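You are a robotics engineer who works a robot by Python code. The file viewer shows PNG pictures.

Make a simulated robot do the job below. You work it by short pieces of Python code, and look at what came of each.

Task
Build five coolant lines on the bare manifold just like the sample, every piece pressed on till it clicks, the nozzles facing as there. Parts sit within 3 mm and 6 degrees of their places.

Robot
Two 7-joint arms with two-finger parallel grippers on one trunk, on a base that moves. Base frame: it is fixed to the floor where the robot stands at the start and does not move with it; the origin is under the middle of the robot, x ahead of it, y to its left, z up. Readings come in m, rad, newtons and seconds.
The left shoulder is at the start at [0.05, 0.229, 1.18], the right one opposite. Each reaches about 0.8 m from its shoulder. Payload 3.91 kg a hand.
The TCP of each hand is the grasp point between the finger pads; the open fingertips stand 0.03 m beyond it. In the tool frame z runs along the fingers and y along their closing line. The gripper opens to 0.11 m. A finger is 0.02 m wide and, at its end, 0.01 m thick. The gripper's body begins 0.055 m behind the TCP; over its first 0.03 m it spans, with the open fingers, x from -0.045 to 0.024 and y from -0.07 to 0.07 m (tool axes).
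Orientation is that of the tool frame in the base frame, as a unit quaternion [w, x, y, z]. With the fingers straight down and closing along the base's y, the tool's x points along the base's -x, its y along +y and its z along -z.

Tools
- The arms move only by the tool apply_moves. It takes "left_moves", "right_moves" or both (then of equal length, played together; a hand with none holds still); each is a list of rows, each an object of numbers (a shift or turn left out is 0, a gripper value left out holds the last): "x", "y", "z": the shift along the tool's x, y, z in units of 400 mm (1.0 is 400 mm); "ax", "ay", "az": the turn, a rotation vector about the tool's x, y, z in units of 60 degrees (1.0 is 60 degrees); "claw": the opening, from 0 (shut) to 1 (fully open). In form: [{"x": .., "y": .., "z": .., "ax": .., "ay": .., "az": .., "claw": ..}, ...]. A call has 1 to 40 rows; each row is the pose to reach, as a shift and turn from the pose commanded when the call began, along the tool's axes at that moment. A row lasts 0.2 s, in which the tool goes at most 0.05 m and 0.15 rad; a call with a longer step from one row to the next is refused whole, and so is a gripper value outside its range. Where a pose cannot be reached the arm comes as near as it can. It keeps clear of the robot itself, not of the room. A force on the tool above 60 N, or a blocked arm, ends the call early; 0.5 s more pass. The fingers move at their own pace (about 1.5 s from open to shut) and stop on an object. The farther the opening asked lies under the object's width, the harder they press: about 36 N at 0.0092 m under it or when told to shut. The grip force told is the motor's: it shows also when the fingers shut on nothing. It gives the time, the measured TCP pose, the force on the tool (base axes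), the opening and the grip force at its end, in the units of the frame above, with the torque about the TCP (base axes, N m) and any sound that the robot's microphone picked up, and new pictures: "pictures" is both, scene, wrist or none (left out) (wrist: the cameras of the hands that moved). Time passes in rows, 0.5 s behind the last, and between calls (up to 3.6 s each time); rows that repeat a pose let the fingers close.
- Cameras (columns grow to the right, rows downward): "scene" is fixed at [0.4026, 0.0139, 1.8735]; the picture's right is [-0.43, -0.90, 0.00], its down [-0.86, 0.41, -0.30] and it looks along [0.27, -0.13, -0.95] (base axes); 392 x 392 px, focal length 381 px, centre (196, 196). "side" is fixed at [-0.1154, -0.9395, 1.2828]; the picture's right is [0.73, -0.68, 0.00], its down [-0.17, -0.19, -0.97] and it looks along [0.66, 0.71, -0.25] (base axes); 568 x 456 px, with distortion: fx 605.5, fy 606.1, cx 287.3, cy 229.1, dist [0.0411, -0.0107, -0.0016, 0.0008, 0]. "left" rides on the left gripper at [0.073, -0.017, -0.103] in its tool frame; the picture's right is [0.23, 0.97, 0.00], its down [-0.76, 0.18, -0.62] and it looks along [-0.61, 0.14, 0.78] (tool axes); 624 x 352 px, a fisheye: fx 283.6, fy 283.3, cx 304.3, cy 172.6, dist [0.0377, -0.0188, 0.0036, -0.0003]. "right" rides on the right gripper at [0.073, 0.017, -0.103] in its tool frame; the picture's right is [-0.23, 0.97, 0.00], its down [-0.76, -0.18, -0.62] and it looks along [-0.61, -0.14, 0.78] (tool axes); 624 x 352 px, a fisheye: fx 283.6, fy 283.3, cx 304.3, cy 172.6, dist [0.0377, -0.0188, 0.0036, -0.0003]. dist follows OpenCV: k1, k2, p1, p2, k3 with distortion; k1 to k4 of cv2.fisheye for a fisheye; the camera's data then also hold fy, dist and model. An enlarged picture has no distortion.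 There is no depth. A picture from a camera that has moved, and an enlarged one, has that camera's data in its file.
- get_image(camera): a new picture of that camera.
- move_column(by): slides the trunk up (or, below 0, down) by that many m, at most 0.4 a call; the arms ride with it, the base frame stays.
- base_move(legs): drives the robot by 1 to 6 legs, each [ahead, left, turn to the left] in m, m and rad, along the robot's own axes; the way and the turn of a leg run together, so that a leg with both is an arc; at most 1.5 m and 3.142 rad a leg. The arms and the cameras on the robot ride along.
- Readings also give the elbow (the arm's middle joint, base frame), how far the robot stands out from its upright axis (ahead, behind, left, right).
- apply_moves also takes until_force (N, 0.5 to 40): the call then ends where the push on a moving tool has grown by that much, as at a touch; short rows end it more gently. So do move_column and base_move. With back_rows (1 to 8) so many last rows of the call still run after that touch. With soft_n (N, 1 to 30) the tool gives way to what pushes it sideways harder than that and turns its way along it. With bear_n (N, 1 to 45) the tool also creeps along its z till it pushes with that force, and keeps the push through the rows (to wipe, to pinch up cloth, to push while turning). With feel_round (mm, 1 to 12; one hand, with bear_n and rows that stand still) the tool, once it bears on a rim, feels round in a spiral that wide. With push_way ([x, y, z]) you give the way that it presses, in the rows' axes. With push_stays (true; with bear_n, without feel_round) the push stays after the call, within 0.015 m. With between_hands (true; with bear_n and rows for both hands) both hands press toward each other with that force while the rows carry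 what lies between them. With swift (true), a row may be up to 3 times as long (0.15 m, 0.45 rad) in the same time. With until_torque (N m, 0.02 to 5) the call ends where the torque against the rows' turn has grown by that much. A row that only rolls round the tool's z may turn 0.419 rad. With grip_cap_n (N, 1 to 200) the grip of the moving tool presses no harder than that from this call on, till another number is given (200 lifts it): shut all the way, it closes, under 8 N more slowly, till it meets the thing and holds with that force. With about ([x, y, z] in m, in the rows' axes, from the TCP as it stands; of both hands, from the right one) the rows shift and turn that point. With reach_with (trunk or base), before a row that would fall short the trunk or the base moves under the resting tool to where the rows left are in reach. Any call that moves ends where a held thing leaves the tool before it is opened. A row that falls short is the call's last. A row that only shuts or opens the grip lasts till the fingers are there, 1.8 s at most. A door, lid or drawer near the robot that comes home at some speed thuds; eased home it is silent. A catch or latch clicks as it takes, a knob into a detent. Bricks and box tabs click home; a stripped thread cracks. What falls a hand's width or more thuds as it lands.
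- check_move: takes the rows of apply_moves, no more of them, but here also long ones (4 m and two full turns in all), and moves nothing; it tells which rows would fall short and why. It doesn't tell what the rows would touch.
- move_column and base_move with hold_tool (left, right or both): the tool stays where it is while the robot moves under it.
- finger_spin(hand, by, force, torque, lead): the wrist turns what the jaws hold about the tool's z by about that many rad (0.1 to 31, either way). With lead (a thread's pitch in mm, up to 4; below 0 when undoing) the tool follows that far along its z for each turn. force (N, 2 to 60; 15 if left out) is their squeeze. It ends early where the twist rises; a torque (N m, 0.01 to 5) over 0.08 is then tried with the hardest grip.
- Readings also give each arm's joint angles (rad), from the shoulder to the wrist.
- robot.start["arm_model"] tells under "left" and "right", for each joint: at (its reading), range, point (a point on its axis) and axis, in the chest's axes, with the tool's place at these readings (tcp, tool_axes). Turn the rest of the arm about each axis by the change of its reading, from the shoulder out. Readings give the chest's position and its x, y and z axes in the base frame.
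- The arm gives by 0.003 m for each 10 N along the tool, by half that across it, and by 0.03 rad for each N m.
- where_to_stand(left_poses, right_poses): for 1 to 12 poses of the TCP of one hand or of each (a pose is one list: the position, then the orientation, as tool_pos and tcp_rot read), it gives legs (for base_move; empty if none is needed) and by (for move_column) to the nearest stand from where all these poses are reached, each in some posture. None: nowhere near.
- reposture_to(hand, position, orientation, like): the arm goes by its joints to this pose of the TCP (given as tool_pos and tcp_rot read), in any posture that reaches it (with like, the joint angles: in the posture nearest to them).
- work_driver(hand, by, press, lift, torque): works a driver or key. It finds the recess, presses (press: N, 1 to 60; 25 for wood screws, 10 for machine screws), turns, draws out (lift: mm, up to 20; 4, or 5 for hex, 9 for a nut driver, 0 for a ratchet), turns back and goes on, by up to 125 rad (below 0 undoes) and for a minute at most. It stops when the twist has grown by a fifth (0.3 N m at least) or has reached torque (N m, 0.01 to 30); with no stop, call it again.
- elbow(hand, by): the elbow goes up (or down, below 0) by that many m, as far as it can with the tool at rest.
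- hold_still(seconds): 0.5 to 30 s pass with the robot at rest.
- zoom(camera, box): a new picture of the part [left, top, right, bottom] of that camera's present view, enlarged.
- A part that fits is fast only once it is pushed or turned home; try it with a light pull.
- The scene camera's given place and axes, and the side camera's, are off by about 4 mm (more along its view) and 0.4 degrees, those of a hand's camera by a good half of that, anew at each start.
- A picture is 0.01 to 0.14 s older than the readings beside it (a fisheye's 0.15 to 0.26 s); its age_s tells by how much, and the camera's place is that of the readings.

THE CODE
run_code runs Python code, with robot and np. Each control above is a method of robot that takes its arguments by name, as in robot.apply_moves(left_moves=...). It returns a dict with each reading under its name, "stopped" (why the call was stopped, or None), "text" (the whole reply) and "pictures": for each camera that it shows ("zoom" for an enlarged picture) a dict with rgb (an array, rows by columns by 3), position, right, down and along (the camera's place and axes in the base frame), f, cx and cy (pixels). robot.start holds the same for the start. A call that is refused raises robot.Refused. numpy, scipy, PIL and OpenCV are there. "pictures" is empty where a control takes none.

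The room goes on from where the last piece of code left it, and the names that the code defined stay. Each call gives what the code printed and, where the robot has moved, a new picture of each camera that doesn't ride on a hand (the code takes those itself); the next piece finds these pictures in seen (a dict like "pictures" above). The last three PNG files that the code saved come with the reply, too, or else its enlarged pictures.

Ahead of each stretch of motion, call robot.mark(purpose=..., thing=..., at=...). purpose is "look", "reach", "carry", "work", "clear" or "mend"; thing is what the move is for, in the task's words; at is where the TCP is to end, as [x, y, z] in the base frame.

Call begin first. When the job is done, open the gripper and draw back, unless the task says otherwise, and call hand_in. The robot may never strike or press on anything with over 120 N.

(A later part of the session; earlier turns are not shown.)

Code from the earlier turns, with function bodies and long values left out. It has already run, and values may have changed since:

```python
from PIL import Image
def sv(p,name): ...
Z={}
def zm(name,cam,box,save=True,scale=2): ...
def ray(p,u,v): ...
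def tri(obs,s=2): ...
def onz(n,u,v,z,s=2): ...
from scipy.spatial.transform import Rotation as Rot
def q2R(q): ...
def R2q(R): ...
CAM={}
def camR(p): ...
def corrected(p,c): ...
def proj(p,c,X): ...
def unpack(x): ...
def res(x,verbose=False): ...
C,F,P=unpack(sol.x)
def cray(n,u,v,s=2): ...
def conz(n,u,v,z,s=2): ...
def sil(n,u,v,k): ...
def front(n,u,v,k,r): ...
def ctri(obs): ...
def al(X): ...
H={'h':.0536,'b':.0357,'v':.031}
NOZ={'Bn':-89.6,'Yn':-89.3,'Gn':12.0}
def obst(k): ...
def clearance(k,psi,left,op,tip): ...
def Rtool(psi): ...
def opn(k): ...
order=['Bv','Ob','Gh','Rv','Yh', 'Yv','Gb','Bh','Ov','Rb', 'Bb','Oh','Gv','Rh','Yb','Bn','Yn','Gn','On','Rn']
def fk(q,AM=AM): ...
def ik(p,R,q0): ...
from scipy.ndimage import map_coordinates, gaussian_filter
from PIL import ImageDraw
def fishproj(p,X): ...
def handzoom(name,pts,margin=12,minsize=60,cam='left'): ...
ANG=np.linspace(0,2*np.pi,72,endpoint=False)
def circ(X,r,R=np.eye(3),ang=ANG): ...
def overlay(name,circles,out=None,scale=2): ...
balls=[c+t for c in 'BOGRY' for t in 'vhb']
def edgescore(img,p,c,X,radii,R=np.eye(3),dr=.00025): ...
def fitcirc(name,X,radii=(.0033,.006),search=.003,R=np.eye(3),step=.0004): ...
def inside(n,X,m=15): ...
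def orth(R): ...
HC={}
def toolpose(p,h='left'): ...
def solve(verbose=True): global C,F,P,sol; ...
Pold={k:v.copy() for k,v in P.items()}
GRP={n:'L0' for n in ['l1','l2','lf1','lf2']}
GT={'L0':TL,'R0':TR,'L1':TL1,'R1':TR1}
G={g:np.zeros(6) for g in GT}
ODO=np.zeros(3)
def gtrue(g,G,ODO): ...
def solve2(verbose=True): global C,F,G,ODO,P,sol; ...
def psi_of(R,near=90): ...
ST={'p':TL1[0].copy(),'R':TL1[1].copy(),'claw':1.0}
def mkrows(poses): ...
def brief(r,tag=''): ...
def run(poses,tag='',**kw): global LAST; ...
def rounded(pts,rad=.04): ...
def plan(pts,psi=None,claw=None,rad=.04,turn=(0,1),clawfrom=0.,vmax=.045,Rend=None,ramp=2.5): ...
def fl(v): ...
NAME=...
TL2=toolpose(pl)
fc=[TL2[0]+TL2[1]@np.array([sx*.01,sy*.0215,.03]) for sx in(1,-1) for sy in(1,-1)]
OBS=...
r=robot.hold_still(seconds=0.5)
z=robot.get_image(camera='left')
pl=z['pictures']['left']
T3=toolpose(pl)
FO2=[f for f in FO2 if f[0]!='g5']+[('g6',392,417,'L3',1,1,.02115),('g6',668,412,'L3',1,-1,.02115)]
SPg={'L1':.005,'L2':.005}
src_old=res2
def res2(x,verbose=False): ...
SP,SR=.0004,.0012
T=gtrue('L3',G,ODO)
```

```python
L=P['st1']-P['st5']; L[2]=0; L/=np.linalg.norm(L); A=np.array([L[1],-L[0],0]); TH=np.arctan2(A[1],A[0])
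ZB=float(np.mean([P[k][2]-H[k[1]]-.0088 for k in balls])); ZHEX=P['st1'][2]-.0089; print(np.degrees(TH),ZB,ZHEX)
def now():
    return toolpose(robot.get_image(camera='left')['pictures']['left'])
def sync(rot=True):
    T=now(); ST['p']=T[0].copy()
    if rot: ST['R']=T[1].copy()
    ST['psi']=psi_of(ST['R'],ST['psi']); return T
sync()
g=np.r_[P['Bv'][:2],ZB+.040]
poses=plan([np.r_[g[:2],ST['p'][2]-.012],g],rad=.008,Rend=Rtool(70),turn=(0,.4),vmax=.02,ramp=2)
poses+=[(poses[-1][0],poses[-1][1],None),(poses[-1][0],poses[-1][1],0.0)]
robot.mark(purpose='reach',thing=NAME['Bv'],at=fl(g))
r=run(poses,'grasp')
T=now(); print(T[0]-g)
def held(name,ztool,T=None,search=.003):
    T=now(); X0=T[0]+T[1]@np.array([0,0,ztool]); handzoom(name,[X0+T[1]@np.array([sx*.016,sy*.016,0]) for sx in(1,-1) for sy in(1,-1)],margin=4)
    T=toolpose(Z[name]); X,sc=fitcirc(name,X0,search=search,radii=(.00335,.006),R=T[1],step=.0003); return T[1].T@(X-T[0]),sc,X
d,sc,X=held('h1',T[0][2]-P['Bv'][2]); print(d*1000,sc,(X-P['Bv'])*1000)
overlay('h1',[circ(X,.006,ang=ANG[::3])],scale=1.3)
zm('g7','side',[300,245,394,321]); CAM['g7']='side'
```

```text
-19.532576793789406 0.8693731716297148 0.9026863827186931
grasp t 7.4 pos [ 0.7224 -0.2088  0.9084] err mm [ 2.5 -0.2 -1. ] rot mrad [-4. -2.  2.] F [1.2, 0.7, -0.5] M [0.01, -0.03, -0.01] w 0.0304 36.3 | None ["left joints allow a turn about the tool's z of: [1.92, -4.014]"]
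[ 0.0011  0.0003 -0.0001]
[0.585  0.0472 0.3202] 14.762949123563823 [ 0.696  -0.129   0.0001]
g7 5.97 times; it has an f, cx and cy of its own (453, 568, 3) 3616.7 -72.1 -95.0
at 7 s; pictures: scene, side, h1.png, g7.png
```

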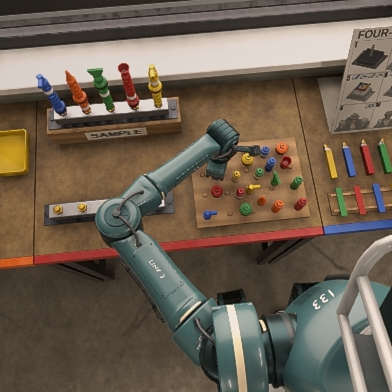

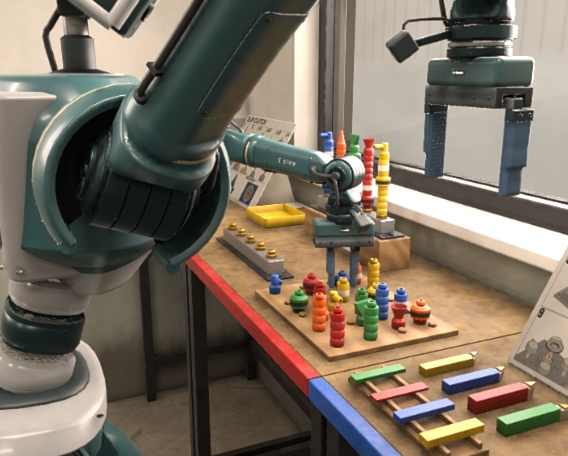

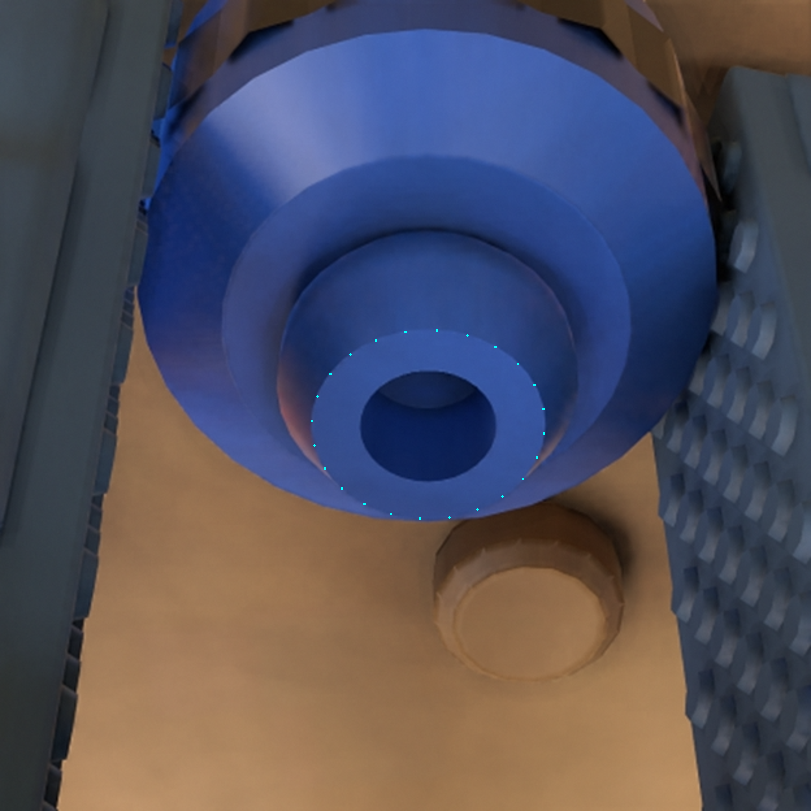

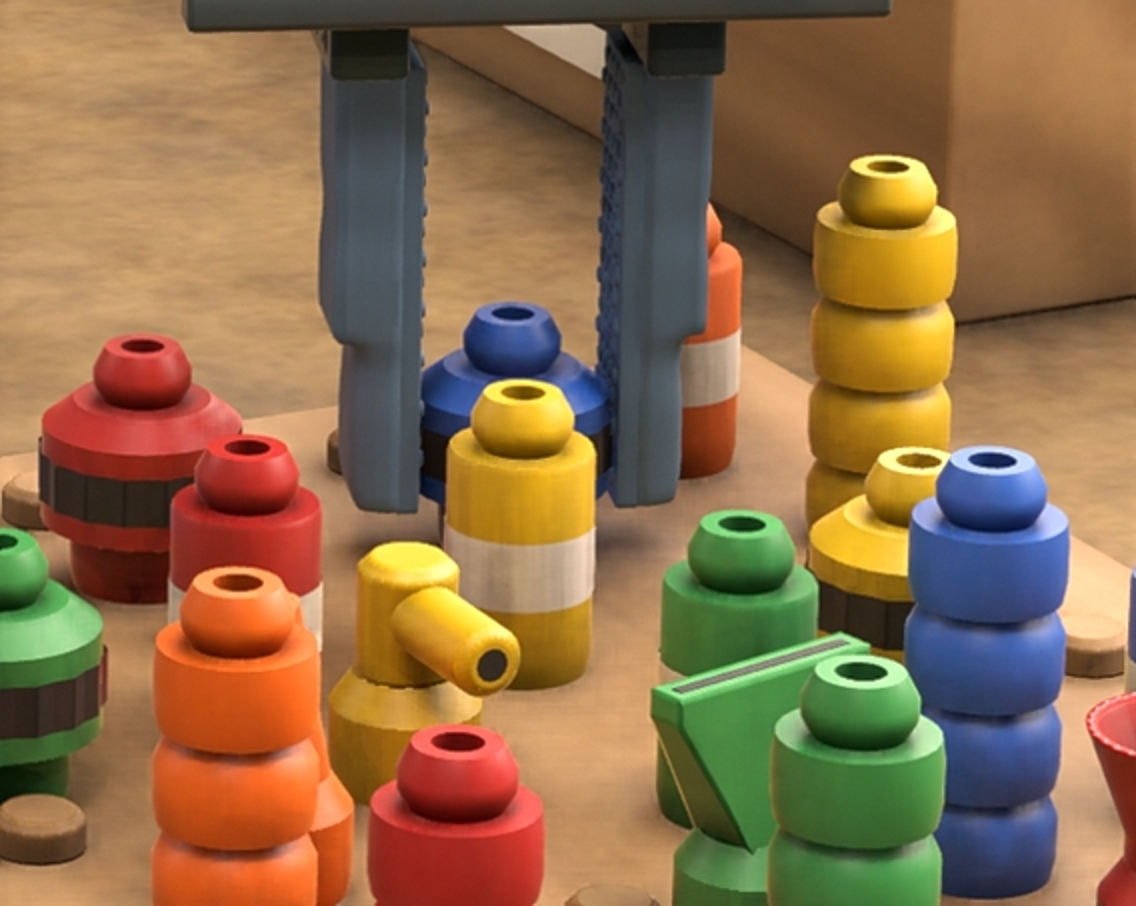

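```python
gz=.040
top=ZB+gz+.088
hv=np.r_[P['st1'][:2],P['st1'][2]+gz+.040]
poses=plan([np.r_[ST['p'][:2],top+.01],np.r_[hv[:2],top+.01]-0.04*L,hv],rad=[.035,.03])
print(len(poses),robot.check_move(left_moves=mkrows(poses))['text'])
robot.mark(purpose='carry',thing=NAME['Bv'],at=fl(np.r_[P['st1'][:2],ZHEX+gz]))
r=run(poses,'carry'); r=robot.hold_still(seconds=0.5); brief(r); print(r['left_joint angles'],r['left_elbow'])
T=now(); print('cam-derived err',(T[0]-ST['p'])*1000,Rot.from_matrix(T[1]@ST['R'].T).as_rotvec()*1000)
d,sc,X=held('h2',gz-H['v']-.0088); print(d*1000,sc)
handzoom('t1',[P['st1']+[.014,.014,0],P['st1']-[.014,.014,.01],P['st1']+[.014,-.014,0],P['st1']-[.014,-.014,.01]],margin=6)
overlay('t1',[circ(P['st1'],.0052,ang=ANG[::3]),circ(P['st1']-[0,0,.0089],.0076,ang=ANG[::3])],scale=1.5)
zm('g8','side',[190,185,284,261]); CAM['g8']='side'
```

```text
15 every row is in reach
carry t 10.9 pos [0.7955 0.2261 0.9896] err mm [-1.8  0.3 -2. ] rot mrad [-4. -2.  2.] F [-0.3, -0.1, -0.8] M [-0.05, 0.03, 0.02] w 0.0304 36.3 | None ["left joints allow a turn about the tool's z of: [0.873, -5.061]"]
 t 11.4 pos [0.7954 0.2262 0.9895] err mm [-1.9  0.4 -2.1] rot mrad [-4. -2.  2.] F [0.2, 0.2, -0.7] M [0.0, 0.01, 0.0] w 0.0304 35.8 | None []
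[1.503, 1.374, -1.487, 1.178, -1.587, 1.581, -2.115] [0.4965, 0.2484, 1.1761]
cam-derived err [ 0.5345 -1.5476 -1.8641] [-0.4703 -1.5873  1.74  ]
[0.6426 0.0336 0.2   ] 14.688921941297385
g8 5.97 times; it has an f, cx and cy of its own (453, 568, 3) 3612.8 583.9 262.8
at 11 s; pictures: scene, side, t1.png, g8.png
```

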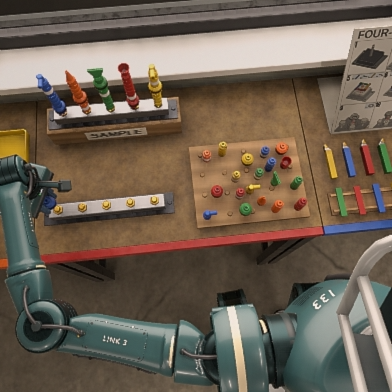

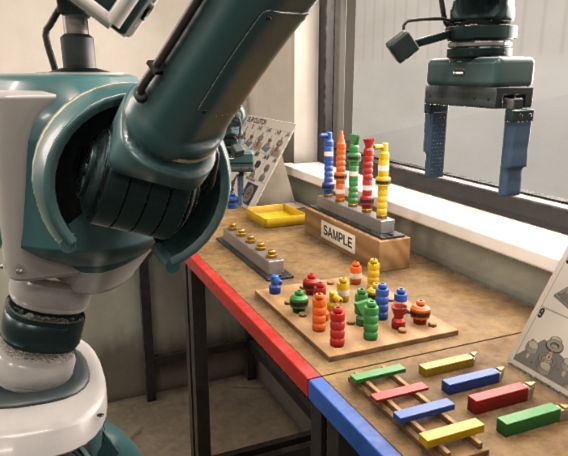

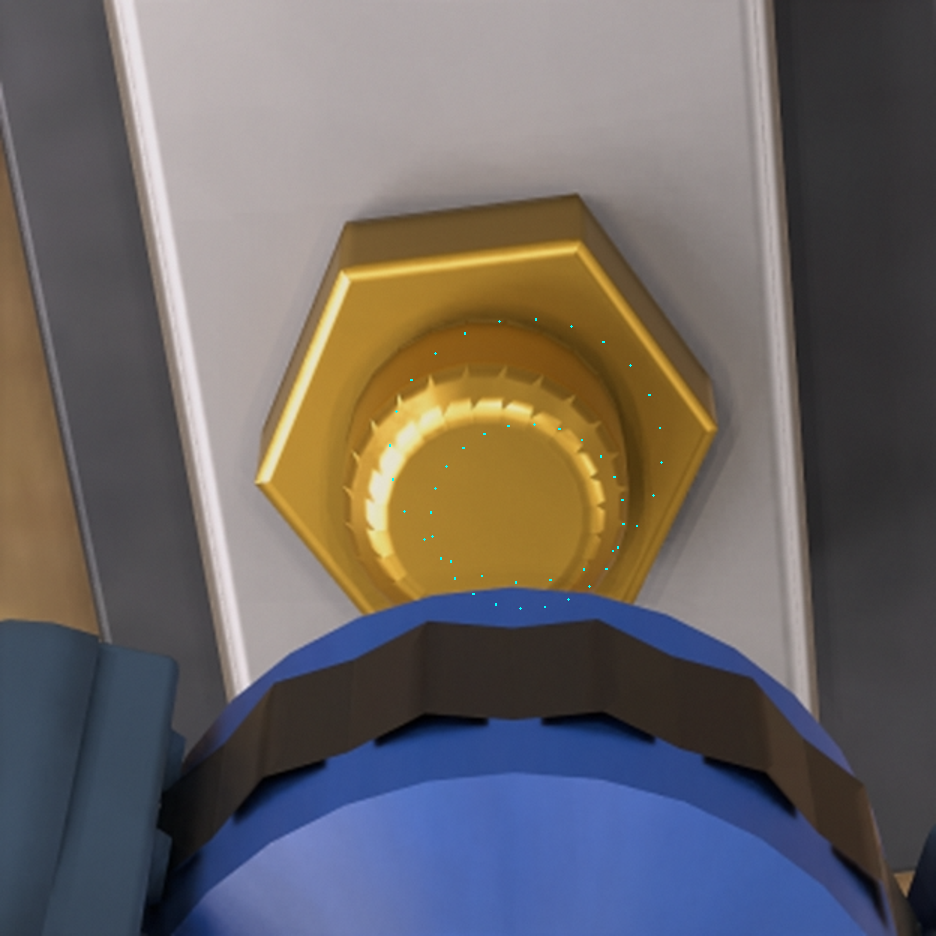

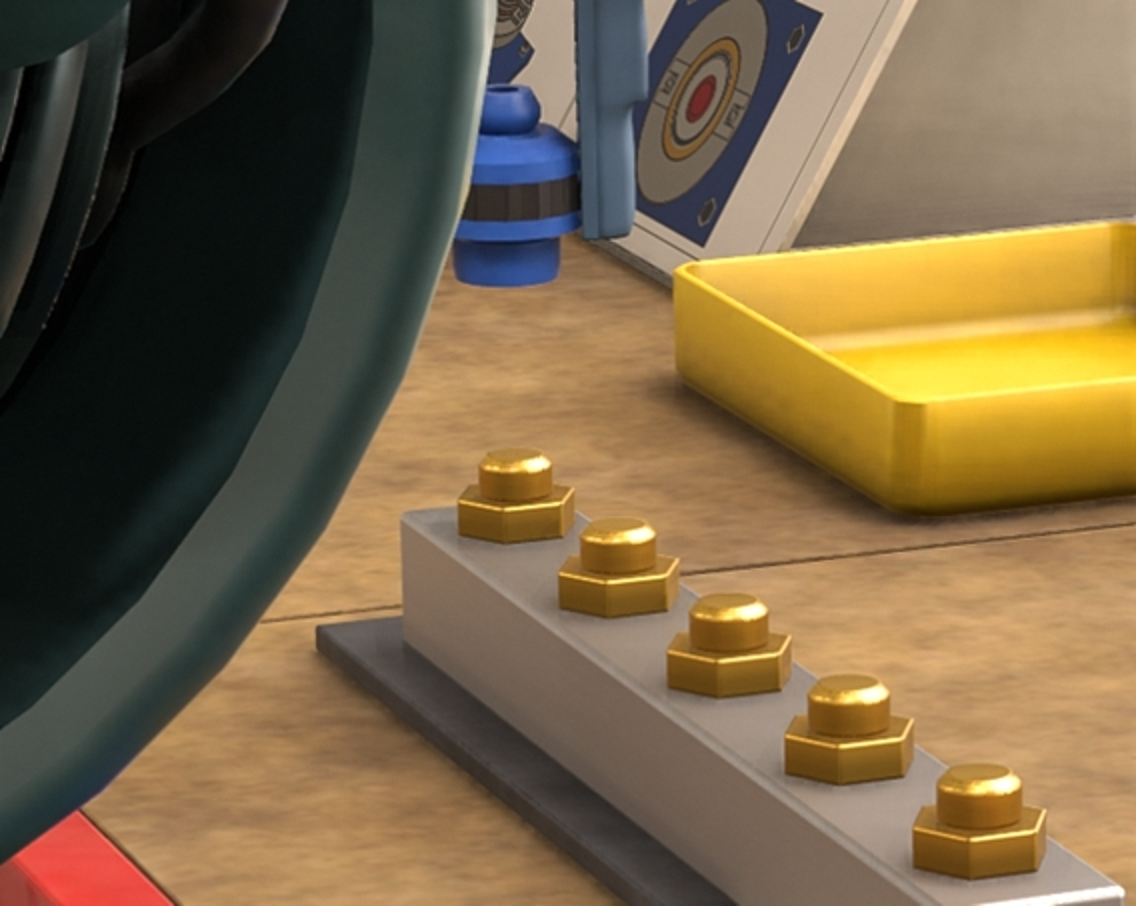

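```python
def toolcam(n):
    # camera in tool frame, corrected
    o,R=HC['left']; c=C['left']; return o+R@c[:3],R@Rot.from_rotvec(c[3:]).as_matrix()
def tproj(n,X):
    o,R=toolcam(n); p=Z[n]; Y=(np.asarray(X)-o)@R
    return np.stack([p['cx']+p['f']*Y[...,0]/Y[...,2],p['cy']+p['f']*Y[...,1]/Y[...,2]],-1)
def tonz(n,u,v,z,s=1):
    o,R=toolcam(n); p=Z[n]; d=R@np.array([(u/s-p['cx'])/p['f'],(v/s-p['cy'])/p['f'],1]); return o+d*(z-o[2])/d[2]
def samp(img,uv): return np.stack([map_coordinates(img[...,j],[uv[...,1]-.5,uv[...,0]-.5],order=1,mode='nearest') for j in range(3)],-1)
A2=np.linspace(0,2*np.pi,120,endpoint=False)
def edges(n,img,X,r,w=.0005,ang=A2):
    t=np.linspace(-w,w,41); e=np.stack([np.cos(ang),np.sin(ang),0*ang],1)
    pts=X+e[:,None,:]*(r+t)[None,:,None]; v=samp(img,tproj(n,pts)); g=np.linalg.norm(np.diff(v,axis=1),axis=2); tm=(t[1:]+t[:-1])/2
    gg=np.clip(g-.5*g.max(1,keepdims=True),0,None); pos=(gg*tm).sum(1)/(gg.sum(1)+1e-9); st=np.linalg.norm(v[:,-1]-v[:,0],axis=1)
    return pos,st
def refine(n,X,r,w=.0005,ang=A2,it=3):
    img=gaussian_filter(Z[n]['rgb'].astype(float),(.7,.7,0)); X=X.copy()
    for _ in range(it):
        pos,st=edges(n,img,X,r,w,ang); M=np.stack([np.cos(ang),np.sin(ang),np.ones_like(ang)],1); wt=np.clip(st/25,0,1)**2
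        w2=wt.copy()
        for _ in range(6):
            s=np.linalg.lstsq(M*np.sqrt(w2)[:,None],pos*np.sqrt(w2),rcond=None)[0]; e=pos-M@s; w2=wt/(1+(e/.00004)**2)
        X[:2]+=s[:2]; r+=s[2]
    return X,r,w2.mean()
def coarse(n,X0,radii,search=.003,step=.0003,ang=ANG):
    img=gaussian_filter(Z[n]['rgb'].astype(float),(1,1,0)); g=np.arange(-search,search+1e-9,step); D=np.array([(i,j,0) for i in g for j in g]); e=np.stack([np.cos(ang),np.sin(ang),0*ang],1); s=0
    for r in radii:
        a=samp(img,tproj(n,X0+D[:,None,:]+e[None]*(r-.0003))); b=samp(img,tproj(n,X0+D[:,None,:]+e[None]*(r+.0003))); s=s+np.sqrt(np.linalg.norm(a-b,axis=2)+2).mean(1)
    return X0+D[s.argmax()],s.max()
T=gtrue('L3',G,ODO)
for n in ['e1','e2','e3']:
    for k in balls:
        X0=T[1].T@(P[k]-T[0]); u,v=tproj(n,X0)
        if 40<u<584 and 40<v<584 and k!='Ob':
            a=refine(n,X0,.00335); b=refine(n,X0,.006); print(n,k,'rin %.3f %.2f rout %.3f %.2f'%(a[1]*1000,a[2],b[1]*1000,b[2]),((a[0]-X0)*1000).round(2),((b[0]-X0)*1000).round(2))
for n in ['h1','h2']:
    X0=np.array([.0006,0,.0003]); a=refine(n,X0,.00335); b=refine(n,X0,.006); print(n,'rin %.3f %.2f rout %.3f %.2f'%(a[1]*1000,a[2],b[1]*1000,b[2]),a[0]*1000,b[0]*1000)
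# side camera: fingertip heights at grasp, valve over stud now
def onvert(n,u,v,X,s=2):
    o,d=cray(n,u,v,s); a=X[:2]-o[:2]; t=a@d[:2]/(d[:2]@d[:2]); Y=o+t*d; dd=d[:2]/np.linalg.norm(d[:2]); return Y[2],(Y[:2]-X[:2])@np.array([dd[1],-dd[0]])*1000
R70=Rtool(70)
print('grasp tip z',onvert('g7',417,513,P['Bv']+R70@[.01,.016,0]),onvert('g7',617,507,P['Bv']+R70@[.01,-.016,0]),ZB)
print('valve/stud sideways',onvert('g8',506.5,268,P['st1']),onvert('g8',515.5,478,P['st1']),'tip',onvert('g8',583,240,P['st1']+R70@[.01,-.016,0]))
zt=.9896-ZHEX
c=[tonz('t1',u,v,zt,1.5) for u,v in [(260,482),(345,274),(580,246),(714,429)]]; print(np.array(c)*1000,(c[0]+c[3])/2*1000,np.linalg.norm(c[0]-c[3])*500)
print(tonz('t1',487,512,zt-.0089,1.5)*1000)
```

```text
e1 Bv rin 3.481 0.95 rout 6.037 0.61 [0.02 0.01 0.  ] [-0.04  0.02  0.  ]
e2 Bv rin 3.439 0.84 rout 6.011 0.59 [0.01 0.05 0.  ] [-0.01  0.06  0.  ]
e2 Rv rin 3.435 0.88 rout 6.030 0.48 [-0.02  0.04  0.  ] [-0.06  0.01  0.  ]
e2 Yh rin 3.455 0.81 rout 6.027 0.72 [0.02 0.01 0.  ] [-0.01  0.01  0.  ]
e2 Yb rin 3.458 0.84 rout 6.006 0.82 [0.   0.01 0.  ] [0.   0.01 0.  ]
e3 Gv rin 3.456 0.93 rout 5.999 0.58 [-0.01  0.    0.  ] [0.   0.03 0.  ]
e3 Rv rin 3.444 0.86 rout 6.014 0.54 [-0.01  0.05  0.  ] [-0.02  0.04  0.  ]
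e3 Rb rin 3.456 0.91 rout 5.994 0.62 [-0. -0.  0.] [-0.  0.  0.]
h1 rin 3.511 0.96 rout 6.087 0.51 [0.6027 0.0442 0.3   ] [0.5307 0.0553 0.3   ]
h2 rin 3.510 0.96 rout 6.073 0.38 [0.5808 0.0575 0.3   ] [0.4981 0.0706 0.3   ]
grasp tip z (np.float64(0.8789258374597864), np.float64(0.09479264953360576)) (np.float64(0.8791338355953884), np.float64(0.4626376183565874)) 0.8693731716297148
valve/stud sideways (np.float64(0.9520074924850073), np.float64(-1.0030216716948248)) (np.float64(0.9067277053623584), np.float64(-0.20584614002567816)) tip (np.float64(0.9599222960896648), np.float64(-0.7994097831486863))
[[ -5.7044 -12.6422  86.9136]
 [  6.8051 -10.3673  86.9136]
 [ 11.131    1.6435  86.9136]
 [  2.9998  11.3711  86.9136]] [-1.3523 -0.6356 86.9136] 12.771094394556943
[-0.9095 -0.6846 78.0136]
at 11 s; pictures: none, as the robot has not moved
```

```python
ST['p'][2]=.9898
tgt=ST['p']+ST['R']@np.array([-.0018,-.0007,0]); gz=.0396
z_entry=P['st1'][2]+gz; z_seat=ZHEX+gz; print(z_entry,z_seat)
poses=plan([np.r_[tgt[:2],ST['p'][2]-.012],np.r_[tgt[:2],z_entry+.003]],rad=.008,vmax=.015,ramp=2)
r=run(poses,'down')
robot.mark(purpose='work',thing=NAME['Bv'],at=fl(np.r_[P['st1'][:2],z_seat]))
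poses=[(np.r_[tgt[:2],z],ST['R'],None) for z in np.arange(z_entry+.001,z_seat-.003,-.0015)]
r=run(poses,'touch',until_force=4); print(r['text'])
zm('g9','side',[200,195,294,271]); CAM['g9']='side'
```

```text
0.951186382718693 0.942286382718693
down t 13.0 pos [0.7988 0.2281 0.9546] err mm [-0.2  1.4  0.4] rot mrad [-4. -2.  2.] F [0.3, 0.4, -0.4] M [0.03, -0.02, -0.01] w 0.0304 35.0 | None ["left joints allow a turn about the tool's z of: [0.873, -5.061]"]
touch t 14.9 pos [0.7975 0.2282 0.95  ] err mm [-1.5  1.5  9.8] rot mrad [-4.  0.  2.] F [-1.0, -2.4, 0.3] M [-0.05, 0.03, 0.03] w 0.0304 36.0 | stopped in row 7 (left hand): the force on the tool changed by as much as was asked; the commanded pose now lies on the row's line, as far along as the tool got ["left joints allow a turn about the tool's z of: [0.873, -5.061]", "stopped in row 7 (left hand): the force on the tool changed by as much as was asked; the commanded pose now lies on the row's line, as far along as the tool got"]
clock: 14.9
left_tool_pos: [0.7975, 0.2282, 0.95]
left_tcp_rot: [-0.001, -0.427, 0.904, -0.002]
left_wrist_force: [-1.0, -2.4, 0.3]
left_moment: [-0.05, 0.03, 0.03]
left_grip_width: 0.0304
left_grip_force: 36.0
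left_joint angles: [1.489, 1.354, -1.606, 1.138, -1.532, 1.459, -2.136]
left_elbow: [0.4993, 0.244, 1.1737]
right_tool_pos: [0.4756, -0.6008, 1.1896]
right_tcp_rot: [0.001, 0.17, 0.985, 0.0]
right_wrist_force: [0.4, -0.2, 0.7]
right_moment: [0.01, 0.02, 0.01]
right_grip_width: 0.1098
right_grip_force: 0.0
right_joint angles: [-0.332, 2.36, 0.6, 1.84, -0.827, 1.494, -2.529]
right_elbow: [0.1819, -0.668, 1.3873]
left joints allow a turn about the tool's z of: [0.873, -5.061]
trunk travel left (down, up): [-0.401, 0.102]
robot x, y, heading: [0.1964, -0.207, -0.34]
stands out: [0.484, 0.295, 0.658, 0.515]
chest position: [0.197, -0.206, 1.18]
chest axes: [[0.9425, -0.3341, 0.0001], [0.3341, 0.9425, 0.0003], [-0.0002, -0.0002, 1.0]]
stopped in row 7 (left hand): the force on the tool changed by as much as was asked; the commanded pose now lies on the row's line, as far along as the tool got
g9 5.97 times; it has an f, cx and cy of its own (453, 568, 3) 3612.8 524.2 203.1
at 15 s; pictures: scene, side, g9.png
```

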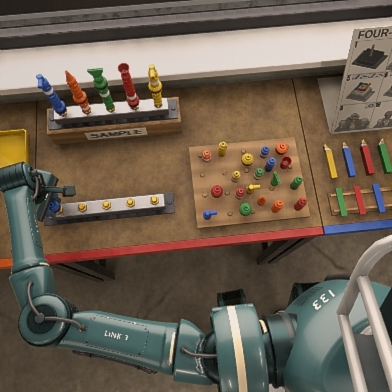

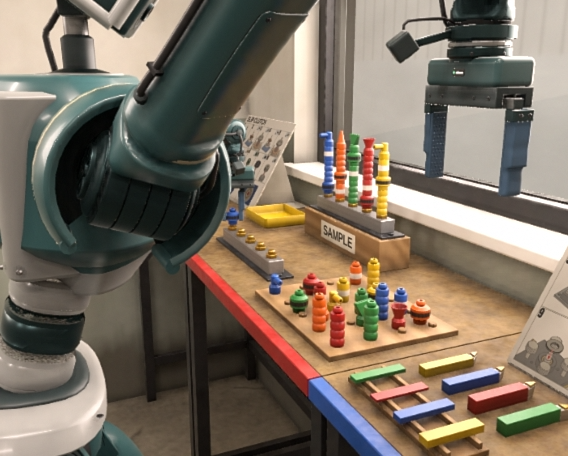

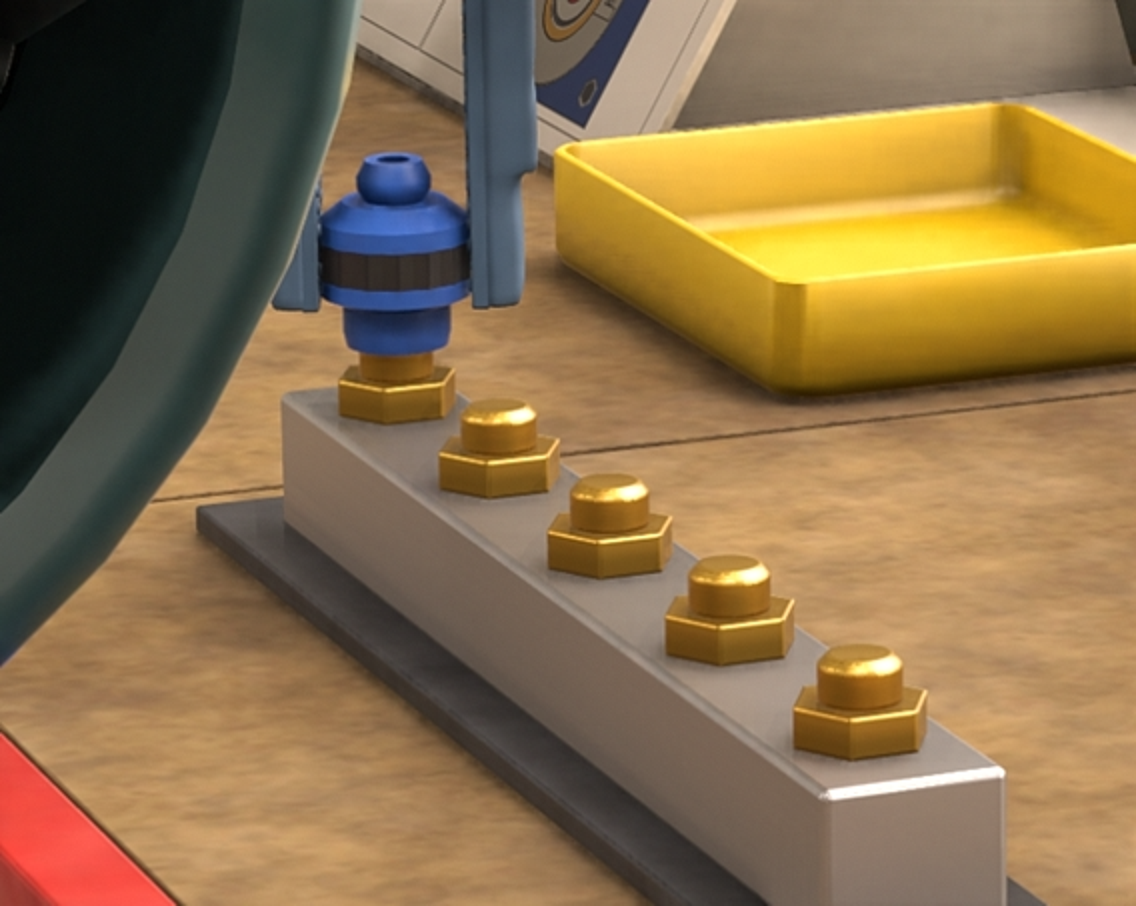

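```python
handzoom('t2',[P['st1']+[.02,.02,0],P['st1']-[.02,.02,.01],P['st1']+[.02,-.02,0],P['st1']-[.02,-.02,.01]],margin=6)
Image.fromarray(Z['t2']['rgb']).resize((936,936),Image.BICUBIC).save('t2.png')
d,sc,X=held('h3',.0001); a=refine('h3',np.array([.0006,0,.0001]),.0035); print(a)
print(onvert('g9',490,308,P['st1']+R70@[.01,-.016,0]),now()[0])
```

```text
(array([0.0007, 0.    , 0.0001]), np.float64(0.003503446333723799), np.float64(0.9617114247380382))
(np.float64(0.9197931470588898), np.float64(3.83839386900826)) [0.8004 0.2272 0.9487]
at 15 s; pictures: t2.png
```

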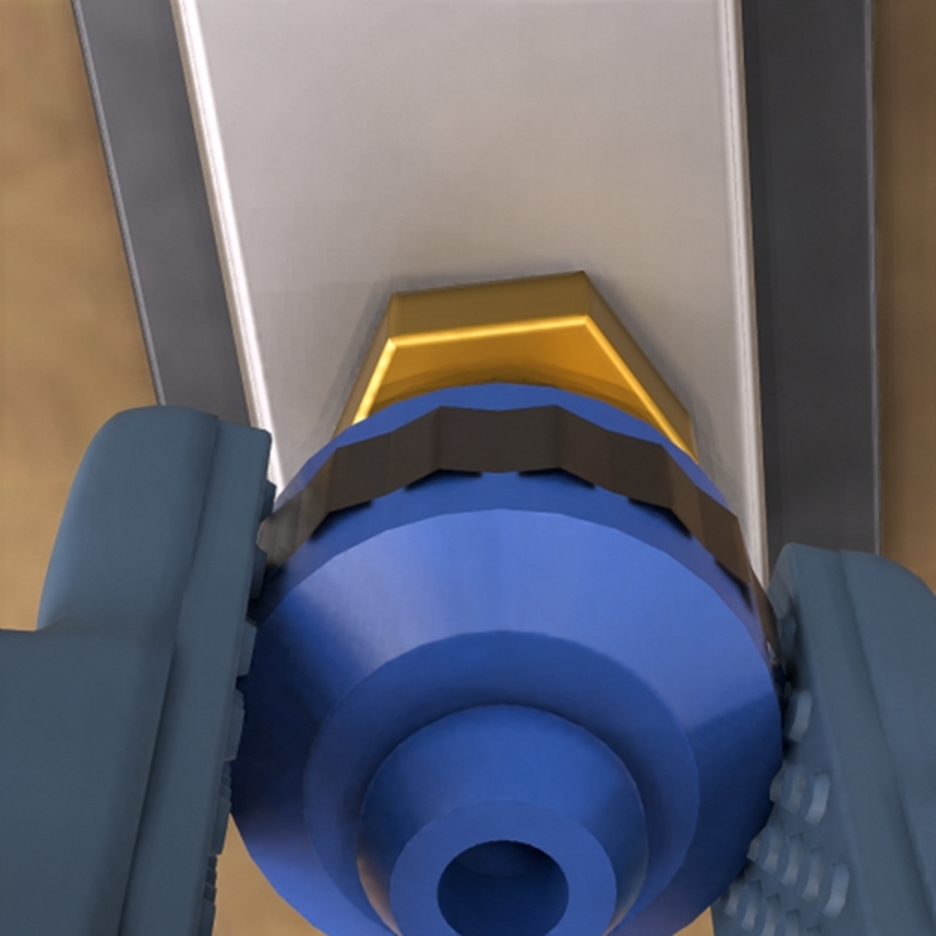

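```python
zt2=.9497-ZHEX
c2=[tonz('t2',u,v,zt2,1.5) for u,v in [(393,346),(586,320)]]; print(np.array(c2)*1000)
cen=(c[0]+c[3])/2
print('stud centre in tool',(np.mean(c2,0)-(c[1]+c[2])/2+cen)*1000)
```

```text
[[ 9.4528 -9.0988 47.0136]
 [14.0472  2.8311 47.0136]]
stud centre in tool [ 1.4297  0.5924 47.0136]
at 15 s; pictures: none, as the robot has not moved
```

```python
ST['p'][2]=.9497
tgt=ST['p']+ST['R']@np.array([.0011,.0006,0])
poses=[(np.r_[tgt[:2],z],ST['R'],None) for z in np.arange(.9490,z_seat-.009,-.0015)]
r=run(poses,'press',until_force=25); print(r['text'])
zm('g9','side',[200,195,294,271])
```

```text
press t 17.4 pos [0.7981 0.227  0.9426] err mm [0.2 0.8 8.6] rot mrad [-3. -4. -1.] F [3.4, -1.3, 17.7] M [0.08, 0.24, -0.02] w 0.0304 35.7 | None ["left joints allow a turn about the tool's z of: [0.873, -5.061]", 'heard: snap']
clock: 17.4
left_tool_pos: [0.7981, 0.227, 0.9426]
left_tcp_rot: [0.001, -0.426, 0.905, -0.002]
left_wrist_force: [3.4, -1.3, 17.7]
left_moment: [0.08, 0.24, -0.02]
left_grip_width: 0.0304
left_grip_force: 35.7
left_joint angles: [1.468, 1.354, -1.607, 1.141, -1.529, 1.435, -2.135]
left_elbow: [0.5007, 0.2465, 1.17]
right_tool_pos: [0.4735, -0.6015, 1.1904]
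right_tcp_rot: [0.001, 0.17, 0.985, 0.001]
right_wrist_force: [-0.4, 0.2, -0.4]
right_moment: [0.0, 0.01, -0.05]
right_grip_width: 0.1098
right_grip_force: 0.1
right_joint angles: [-0.333, 2.36, 0.599, 1.841, -0.827, 1.494, -2.529]
right_elbow: [0.1819, -0.668, 1.3873]
left joints allow a turn about the tool's z of: [0.873, -5.061]
trunk travel left (down, up): [-0.401, 0.102]
robot x, y, heading: [0.1964, -0.207, -0.34]
stands out: [0.483, 0.295, 0.657, 0.516]
chest position: [0.1963, -0.2074, 1.1812]
chest axes: [[0.9426, -0.334, 0.0008], [0.334, 0.9426, 0.0018], [-0.0014, -0.0014, 1.0]]
heard: snap
g9 5.97 times; it has an f, cx and cy of its own (453, 568, 3) 3612.8 524.2 203.1
at 17 s; pictures: scene, side, g9.png
```

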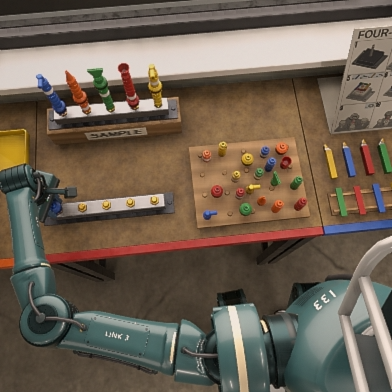

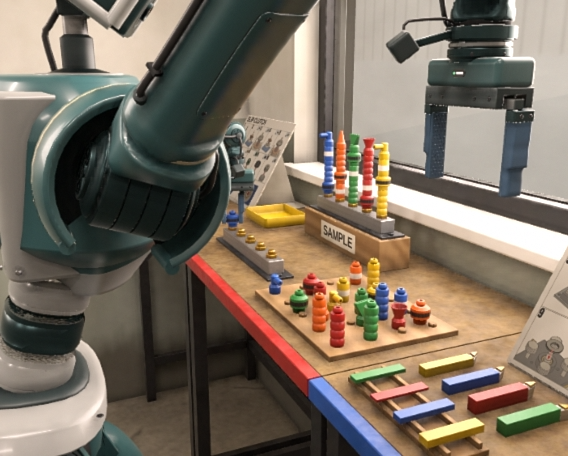

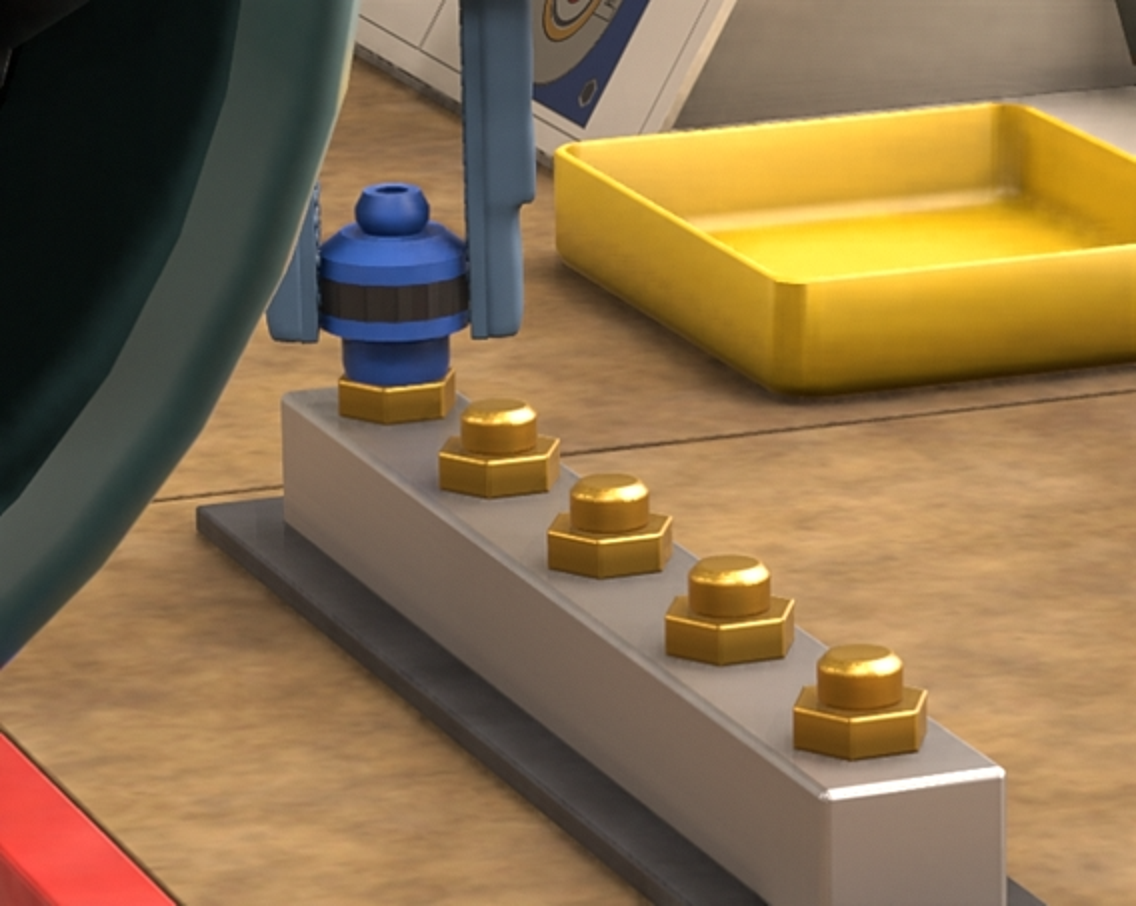

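```python
poses=[(np.r_[ST['p'][:2],z],ST['R'],None) for z in (z_seat-.003,z_seat+.001,z_seat+.0028)]
r=run(poses,'pull')
zm('g9','side',[200,195,294,271])
```

```text
pull t 18.1 pos [0.7981 0.227  0.9426] err mm [ 0.2  0.8 -2.5] rot mrad [-4. -2. -1.] F [0.9, -3.6, -3.8] M [-0.05, -0.11, 0.0] w 0.0304 36.2 | None ["left joints allow a turn about the tool's z of: [0.873, -5.061]"]
g9 5.97 times; it has an f, cx and cy of its own (453, 568, 3) 3612.8 524.2 203.1
at 18 s; pictures: scene, side, g9.png
```

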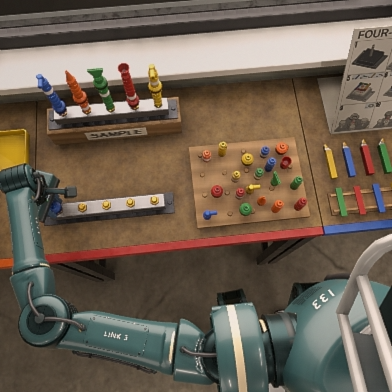

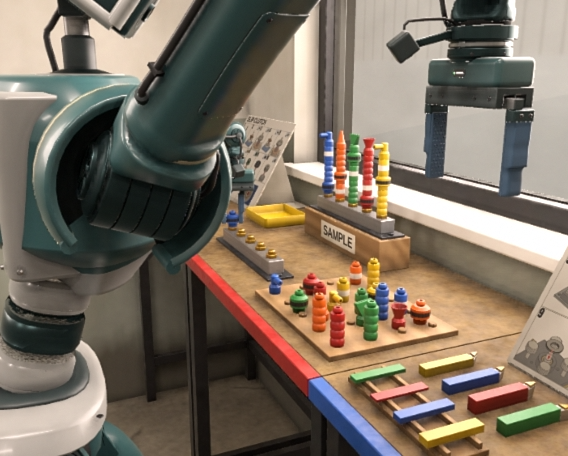

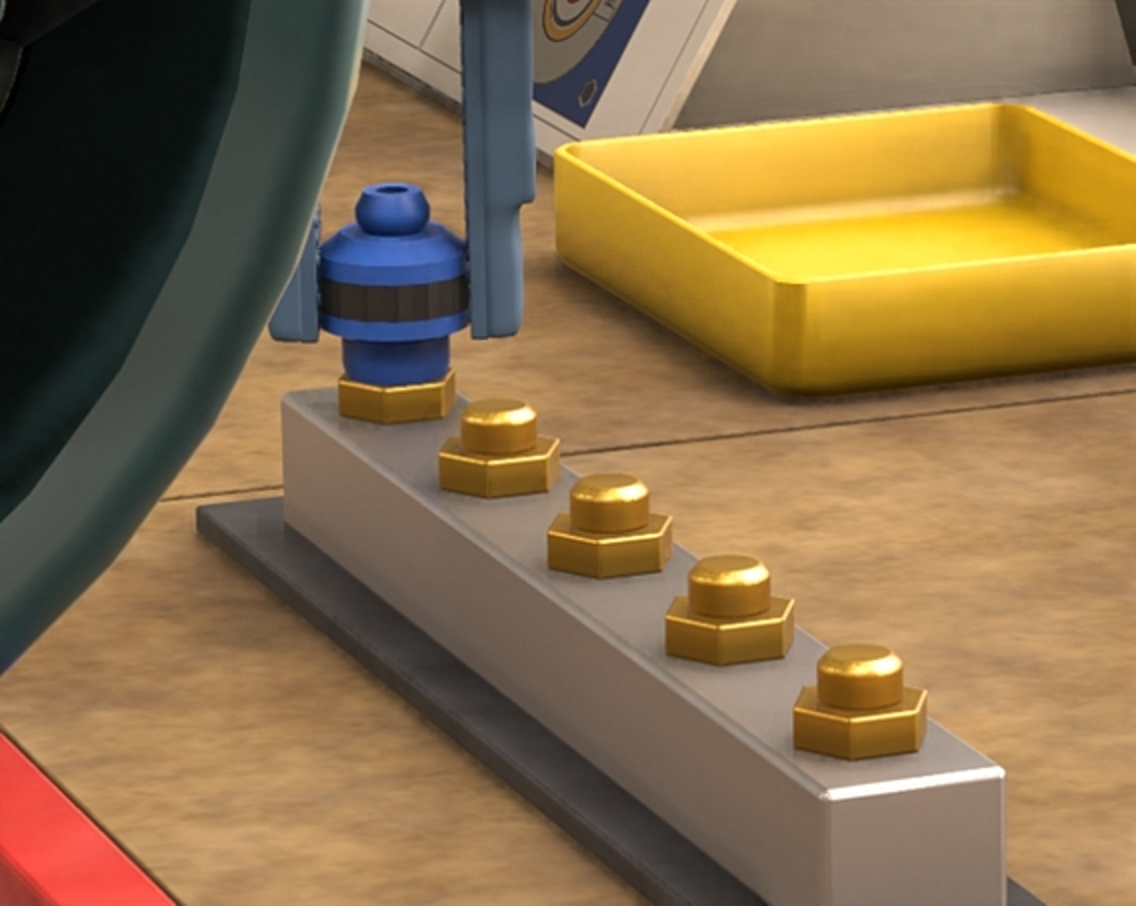

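```python
SI={c:'st%d'%(i+1) for i,c in enumerate('BOGRY')}
STACK={c:[] for c in 'BOGRY'}; STACK['B']=['Bv']; ONBOARD=[k for k in order if k!='Bv']
NH={'Bn':.0357,'Yn':.0357,'Gn':.042,'Rn':.0377,'On':.0442}
def height(k): return NH[k] if k[1]=='n' else H[k[1]]+.0088
def seat(c): return ZHEX+sum(H[k[1]] for k in STACK[c] if k[1]!='n')
def shape(k,yaw=None):
    t=k[1]
    if t in 'hb': return [(0,0,.0115,0,H[t]),(0,0,.0078,0,H[t]+.0088)]
    if t=='v': return [(0,0,.0112,0,.031),(0,0,.0166,.010,.028),(0,0,.0078,0,.04)]
    o=[(0,0,.0114,0,.016)]; th=np.radians(NOZ.get(k,0) if yaw is None else yaw)+TH
    if k in('Bn','Yn'): o+=[(0,0,.0075,0,.036)]+[(s*np.cos(th),s*np.sin(th),.0052,.022,.033) for s in (.01,.016,.022)]
    if k=='Gn': o+=[(s*np.cos(th),s*np.sin(th),.004,.02,.042) for s in np.linspace(-.015,.015,7)]
    if k=='Rn': o+=[(0,0,.014,.02,.038)]
    if k=='On': o+=[(0,0,.007,0,.044)]
    return o
FINAL={'Bn':180,'Yn':180,'Gn':90}
def obstacles(skip=()):
    ob=[]
    for k in ONBOARD:
        if k not in skip: ob+=[(P[k][0]+x,P[k][1]+y,r,ZB+z1,k) for x,y,r,z0,z1 in shape(k)]
    for c in 'BOGRY':
        if c in skip: continue
        X=P[SI[c]]; z=ZHEX; ob.append((X[0],X[1],.013,ZHEX+.009,SI[c]))
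        for k in STACK[c]:
            ob+=[(X[0]+x,X[1]+y,r,z+z1,k) for x,y,r,z0,z1 in shape(k,FINAL.get(k))]; z+=H.get(k[1],0)
    return ob
def pathclear(poses,op,heldk=None,gz=0,skip=()):
    ob=obstacles(skip); O=np.array([o[:4] for o in ob]); best=(1,)
    seq=[(ST['p'],ST['R'])]+[q[:2] for q in poses]
    boxes=[(-.01,.01,s*op/2,s*(op/2+.01),.03) for s in(1,-1)]+[(-.01,.01,s*op/2,s*(op/2+.016),.002) for s in(1,-1)]+[(-.045,.024,-.07,.07,-.045),(.05,.1,-.04,.01,-.085)]
    for i in range(len(seq)-1):
        for t in np.linspace(0,1,6):
            p=seq[i][0]*(1-t)+seq[i+1][0]*t; R=seq[i][1] if t<.5 else seq[i+1][1]; d=(np.c_[O[:,:2]-p[:2],np.zeros(len(O))])@R
            items=[(np.hypot(np.clip(np.maximum(x0-d[:,0],d[:,0]-x1),0,None),np.clip(np.maximum(min(y0,y1)-d[:,1],d[:,1]-max(y0,y1)),0,None))-O[:,2],p[2]-zb) for x0,x1,y0,y1,zb in boxes]
            if heldk: items+=[(np.hypot(d[:,0],d[:,1])-O[:,2]-r-np.hypot(x,y),p[2]-gz+z0) for x,y,r,z0,z1 in shape(heldk)]
            for j,(h,zb) in enumerate(items):
                v=zb-O[:,3]; dd=np.where((h<0)&(v<0),np.maximum(h,v),np.hypot(np.clip(h,0,None),np.clip(v,0,None))); m=dd.argmin()
                if dd[m]<best[0]: best=(round(float(dd[m]),4),ob[m][4],'row',i,'item',j)
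    return best
def settle(tag='settle'):
    r=robot.hold_still(seconds=0.5); T=now(); Rr=q2R(r['left_tcp_rot'])
    e=(Rot.from_matrix(Rr@ST['R'].T).as_rotvec()+Rot.from_matrix(T[1]@ST['R'].T).as_rotvec())/2
    m=(np.array(r['left_tool_pos'])+T[0])/2
    print(tag,'read-cmd',((np.array(r['left_tool_pos'])-ST['p'])*1000).round(1),'cam-cmd',((T[0]-ST['p'])*1000).round(1),'rot',(e*1000).round(1),'F',r['left_wrist_force'],'q',r['left_joint angles'],'elbow',r['left_elbow'])
    ST['R']=Rot.from_rotvec(.4*e).as_matrix()@ST['R']; ST['p']=ST['p']+(m-ST['p'])*.75
    return r
def findball(name,Xw,search=.003,half=.014):
    X0=ST['R'].T@(Xw-ST['p']); T=now()
    handzoom(name,[T[0]+T[1]@(X0+[sx*half,sy*half,0]) for sx in(1,-1) for sy in(1,-1)],margin=4)
    X,sc=coarse(name,X0,(.00345,.006),search); a=refine(name,X,.00348); b=refine(name,a[0],.00603,w=.0003)
    print(name,'tool mm',(a[0]*1000).round(2),'vs expected',((a[0]-X0)*1000).round(2)[:2],'score %.1f rin %.3f (%.2f) rout %.3f (%.2f)'%(sc,a[1]*1000,a[2],b[1]*1000,b[2]))
    return a[0],a[2]
def toverlay(name,curves,scale=1.0,out=None):
    p=Z[name]; im=Image.fromarray(p['rgb']); im=im.resize((int(im.width*scale),int(im.height*scale)),Image.BICUBIC); d=ImageDraw.Draw(im)
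    for pts in curves:
        for u,v in tproj(name,pts)*scale: d.ellipse([u-.9,v-.9,u+.9,v+.9],fill=(255,0,255))
    im.save((out or name)+'.png')
def release(k):
    c=k[0]; op=opn(k)+.002; ztop=seat(c)+(height(k) if k[1]=='n' else .0088)
    end=np.r_[ST['p'][:2],ztop+.03+.010]
    robot.mark(purpose='clear',thing=NAME[k],at=fl(end))
    poses=[(ST['p'].copy(),ST['R'],op/.11)]+plan([end],vmax=.025,ramp=1.5)
    return run(poses,'release')
def reach(k,psi,tip,above=.008):
    hov=np.r_[P[k][:2],ZB+height(k)+above+.03]
    ztops=max([o[3] for o in obstacles() if o[4] in ONBOARD]); zs=max([o[3] for o in obstacles() if o[4] not in ONBOARD and (np.array(o[:2])-ST['p'][:2])@L[:2]<.02])
    z1=max(zs+.03+.022,ztops+.03+.02,ST['p'][2]+.008); z2=max(ztops+.03+.022,hov[2]+.02)
    d=hov[:2]-ST['p'][:2]; n=np.linalg.norm(d); d/=n
    f5=np.clip(((P['st5'][:2]-ST['p'][:2])@d+.03)/n,.15,.7)
    pts=[np.r_[ST['p'][:2]+d*.004,z1],np.r_[ST['p'][:2]+d*n*f5,z1],np.r_[hov[:2],z2+(z1-z2)*.15],hov]
    poses=plan(pts,psi=psi,claw=opn(k)/.11,clawfrom=.15,rad=[.03,.06,.03],turn=(.05,.85),Rend=Rtool(psi))
    cl=pathclear(poses,max(opn(k),ST['claw']*.11) if k[1]=='v' else opn(k)); ck=robot.check_move(left_moves=mkrows(poses))['text']; print('reach',k,len(poses),'rows; clearance',cl,ck)
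    assert cl[0]>.004 and ck.startswith('every row'),'not safe'
    robot.mark(purpose='reach',thing=NAME[k],at=fl(np.r_[P[k][:2],ZB+tip+.03]))
    run(poses,'hover'); settle(); JOB.update(k=k,psi=psi,tip=tip,gz=tip+.03)
JOB={}
ST['R']=Rot.from_rotvec([-.003,-.002,.0012]).as_matrix()@ST['R']; ST['p'][:2]=P['st1'][:2]+(ST['R']@np.array([-.0007,0,0]))[:2]
release('Bv')
reach('Ob',85,.010)
X,q=findball('a',P['Ob']); toverlay('a',[circ(X,.00348,ang=ANG[::3]),circ(X,.006,ang=ANG[::3])])
```

```text
release t 20.8 pos [0.7986 0.2272 0.9821] err mm [ 0.8  0.9 -0.4] rot mrad [ 1.  1. -2.] F [-0.2, -0.6, -0.1] M [0.02, 0.01, 0.01] w 0.0431 0.0 | None ["left joints allow a turn about the tool's z of: [0.873, -5.061]"]
reach Ob 13 rows; clearance (0.0111, 'Ob', 'row', 12, 'item', 0) every row is in reach
hover t 24.0 pos [ 0.768  -0.1977  0.9502] err mm [-2.7  2.  -1.7] rot mrad [ 3. -5. -2.] F [-0.4, -0.3, -0.1] M [0.01, 0.02, -0.02] w 0.0313 0.0 | None ["left joints allow a turn about the tool's z of: [2.094, -3.84]"]
settle read-cmd [-2.8  2.1 -1.5] cam-cmd [-1.2  1.8 -1.5] rot [ 1.8 -2.9 -0.1] F [0.1, -0.9, 1.0] q [1.496, 0.634, -1.583, 1.421, -1.627, 1.506, -0.871] elbow [0.6206, 0.0628, 1.1622]
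a tool mm [ 3.92 -5.11 36.82] vs expected [ 3.2  -3.17] score 5.4 rin 3.716 (0.04) rout 6.064 (0.06)
at 24 s; pictures: scene, side, a.png
```

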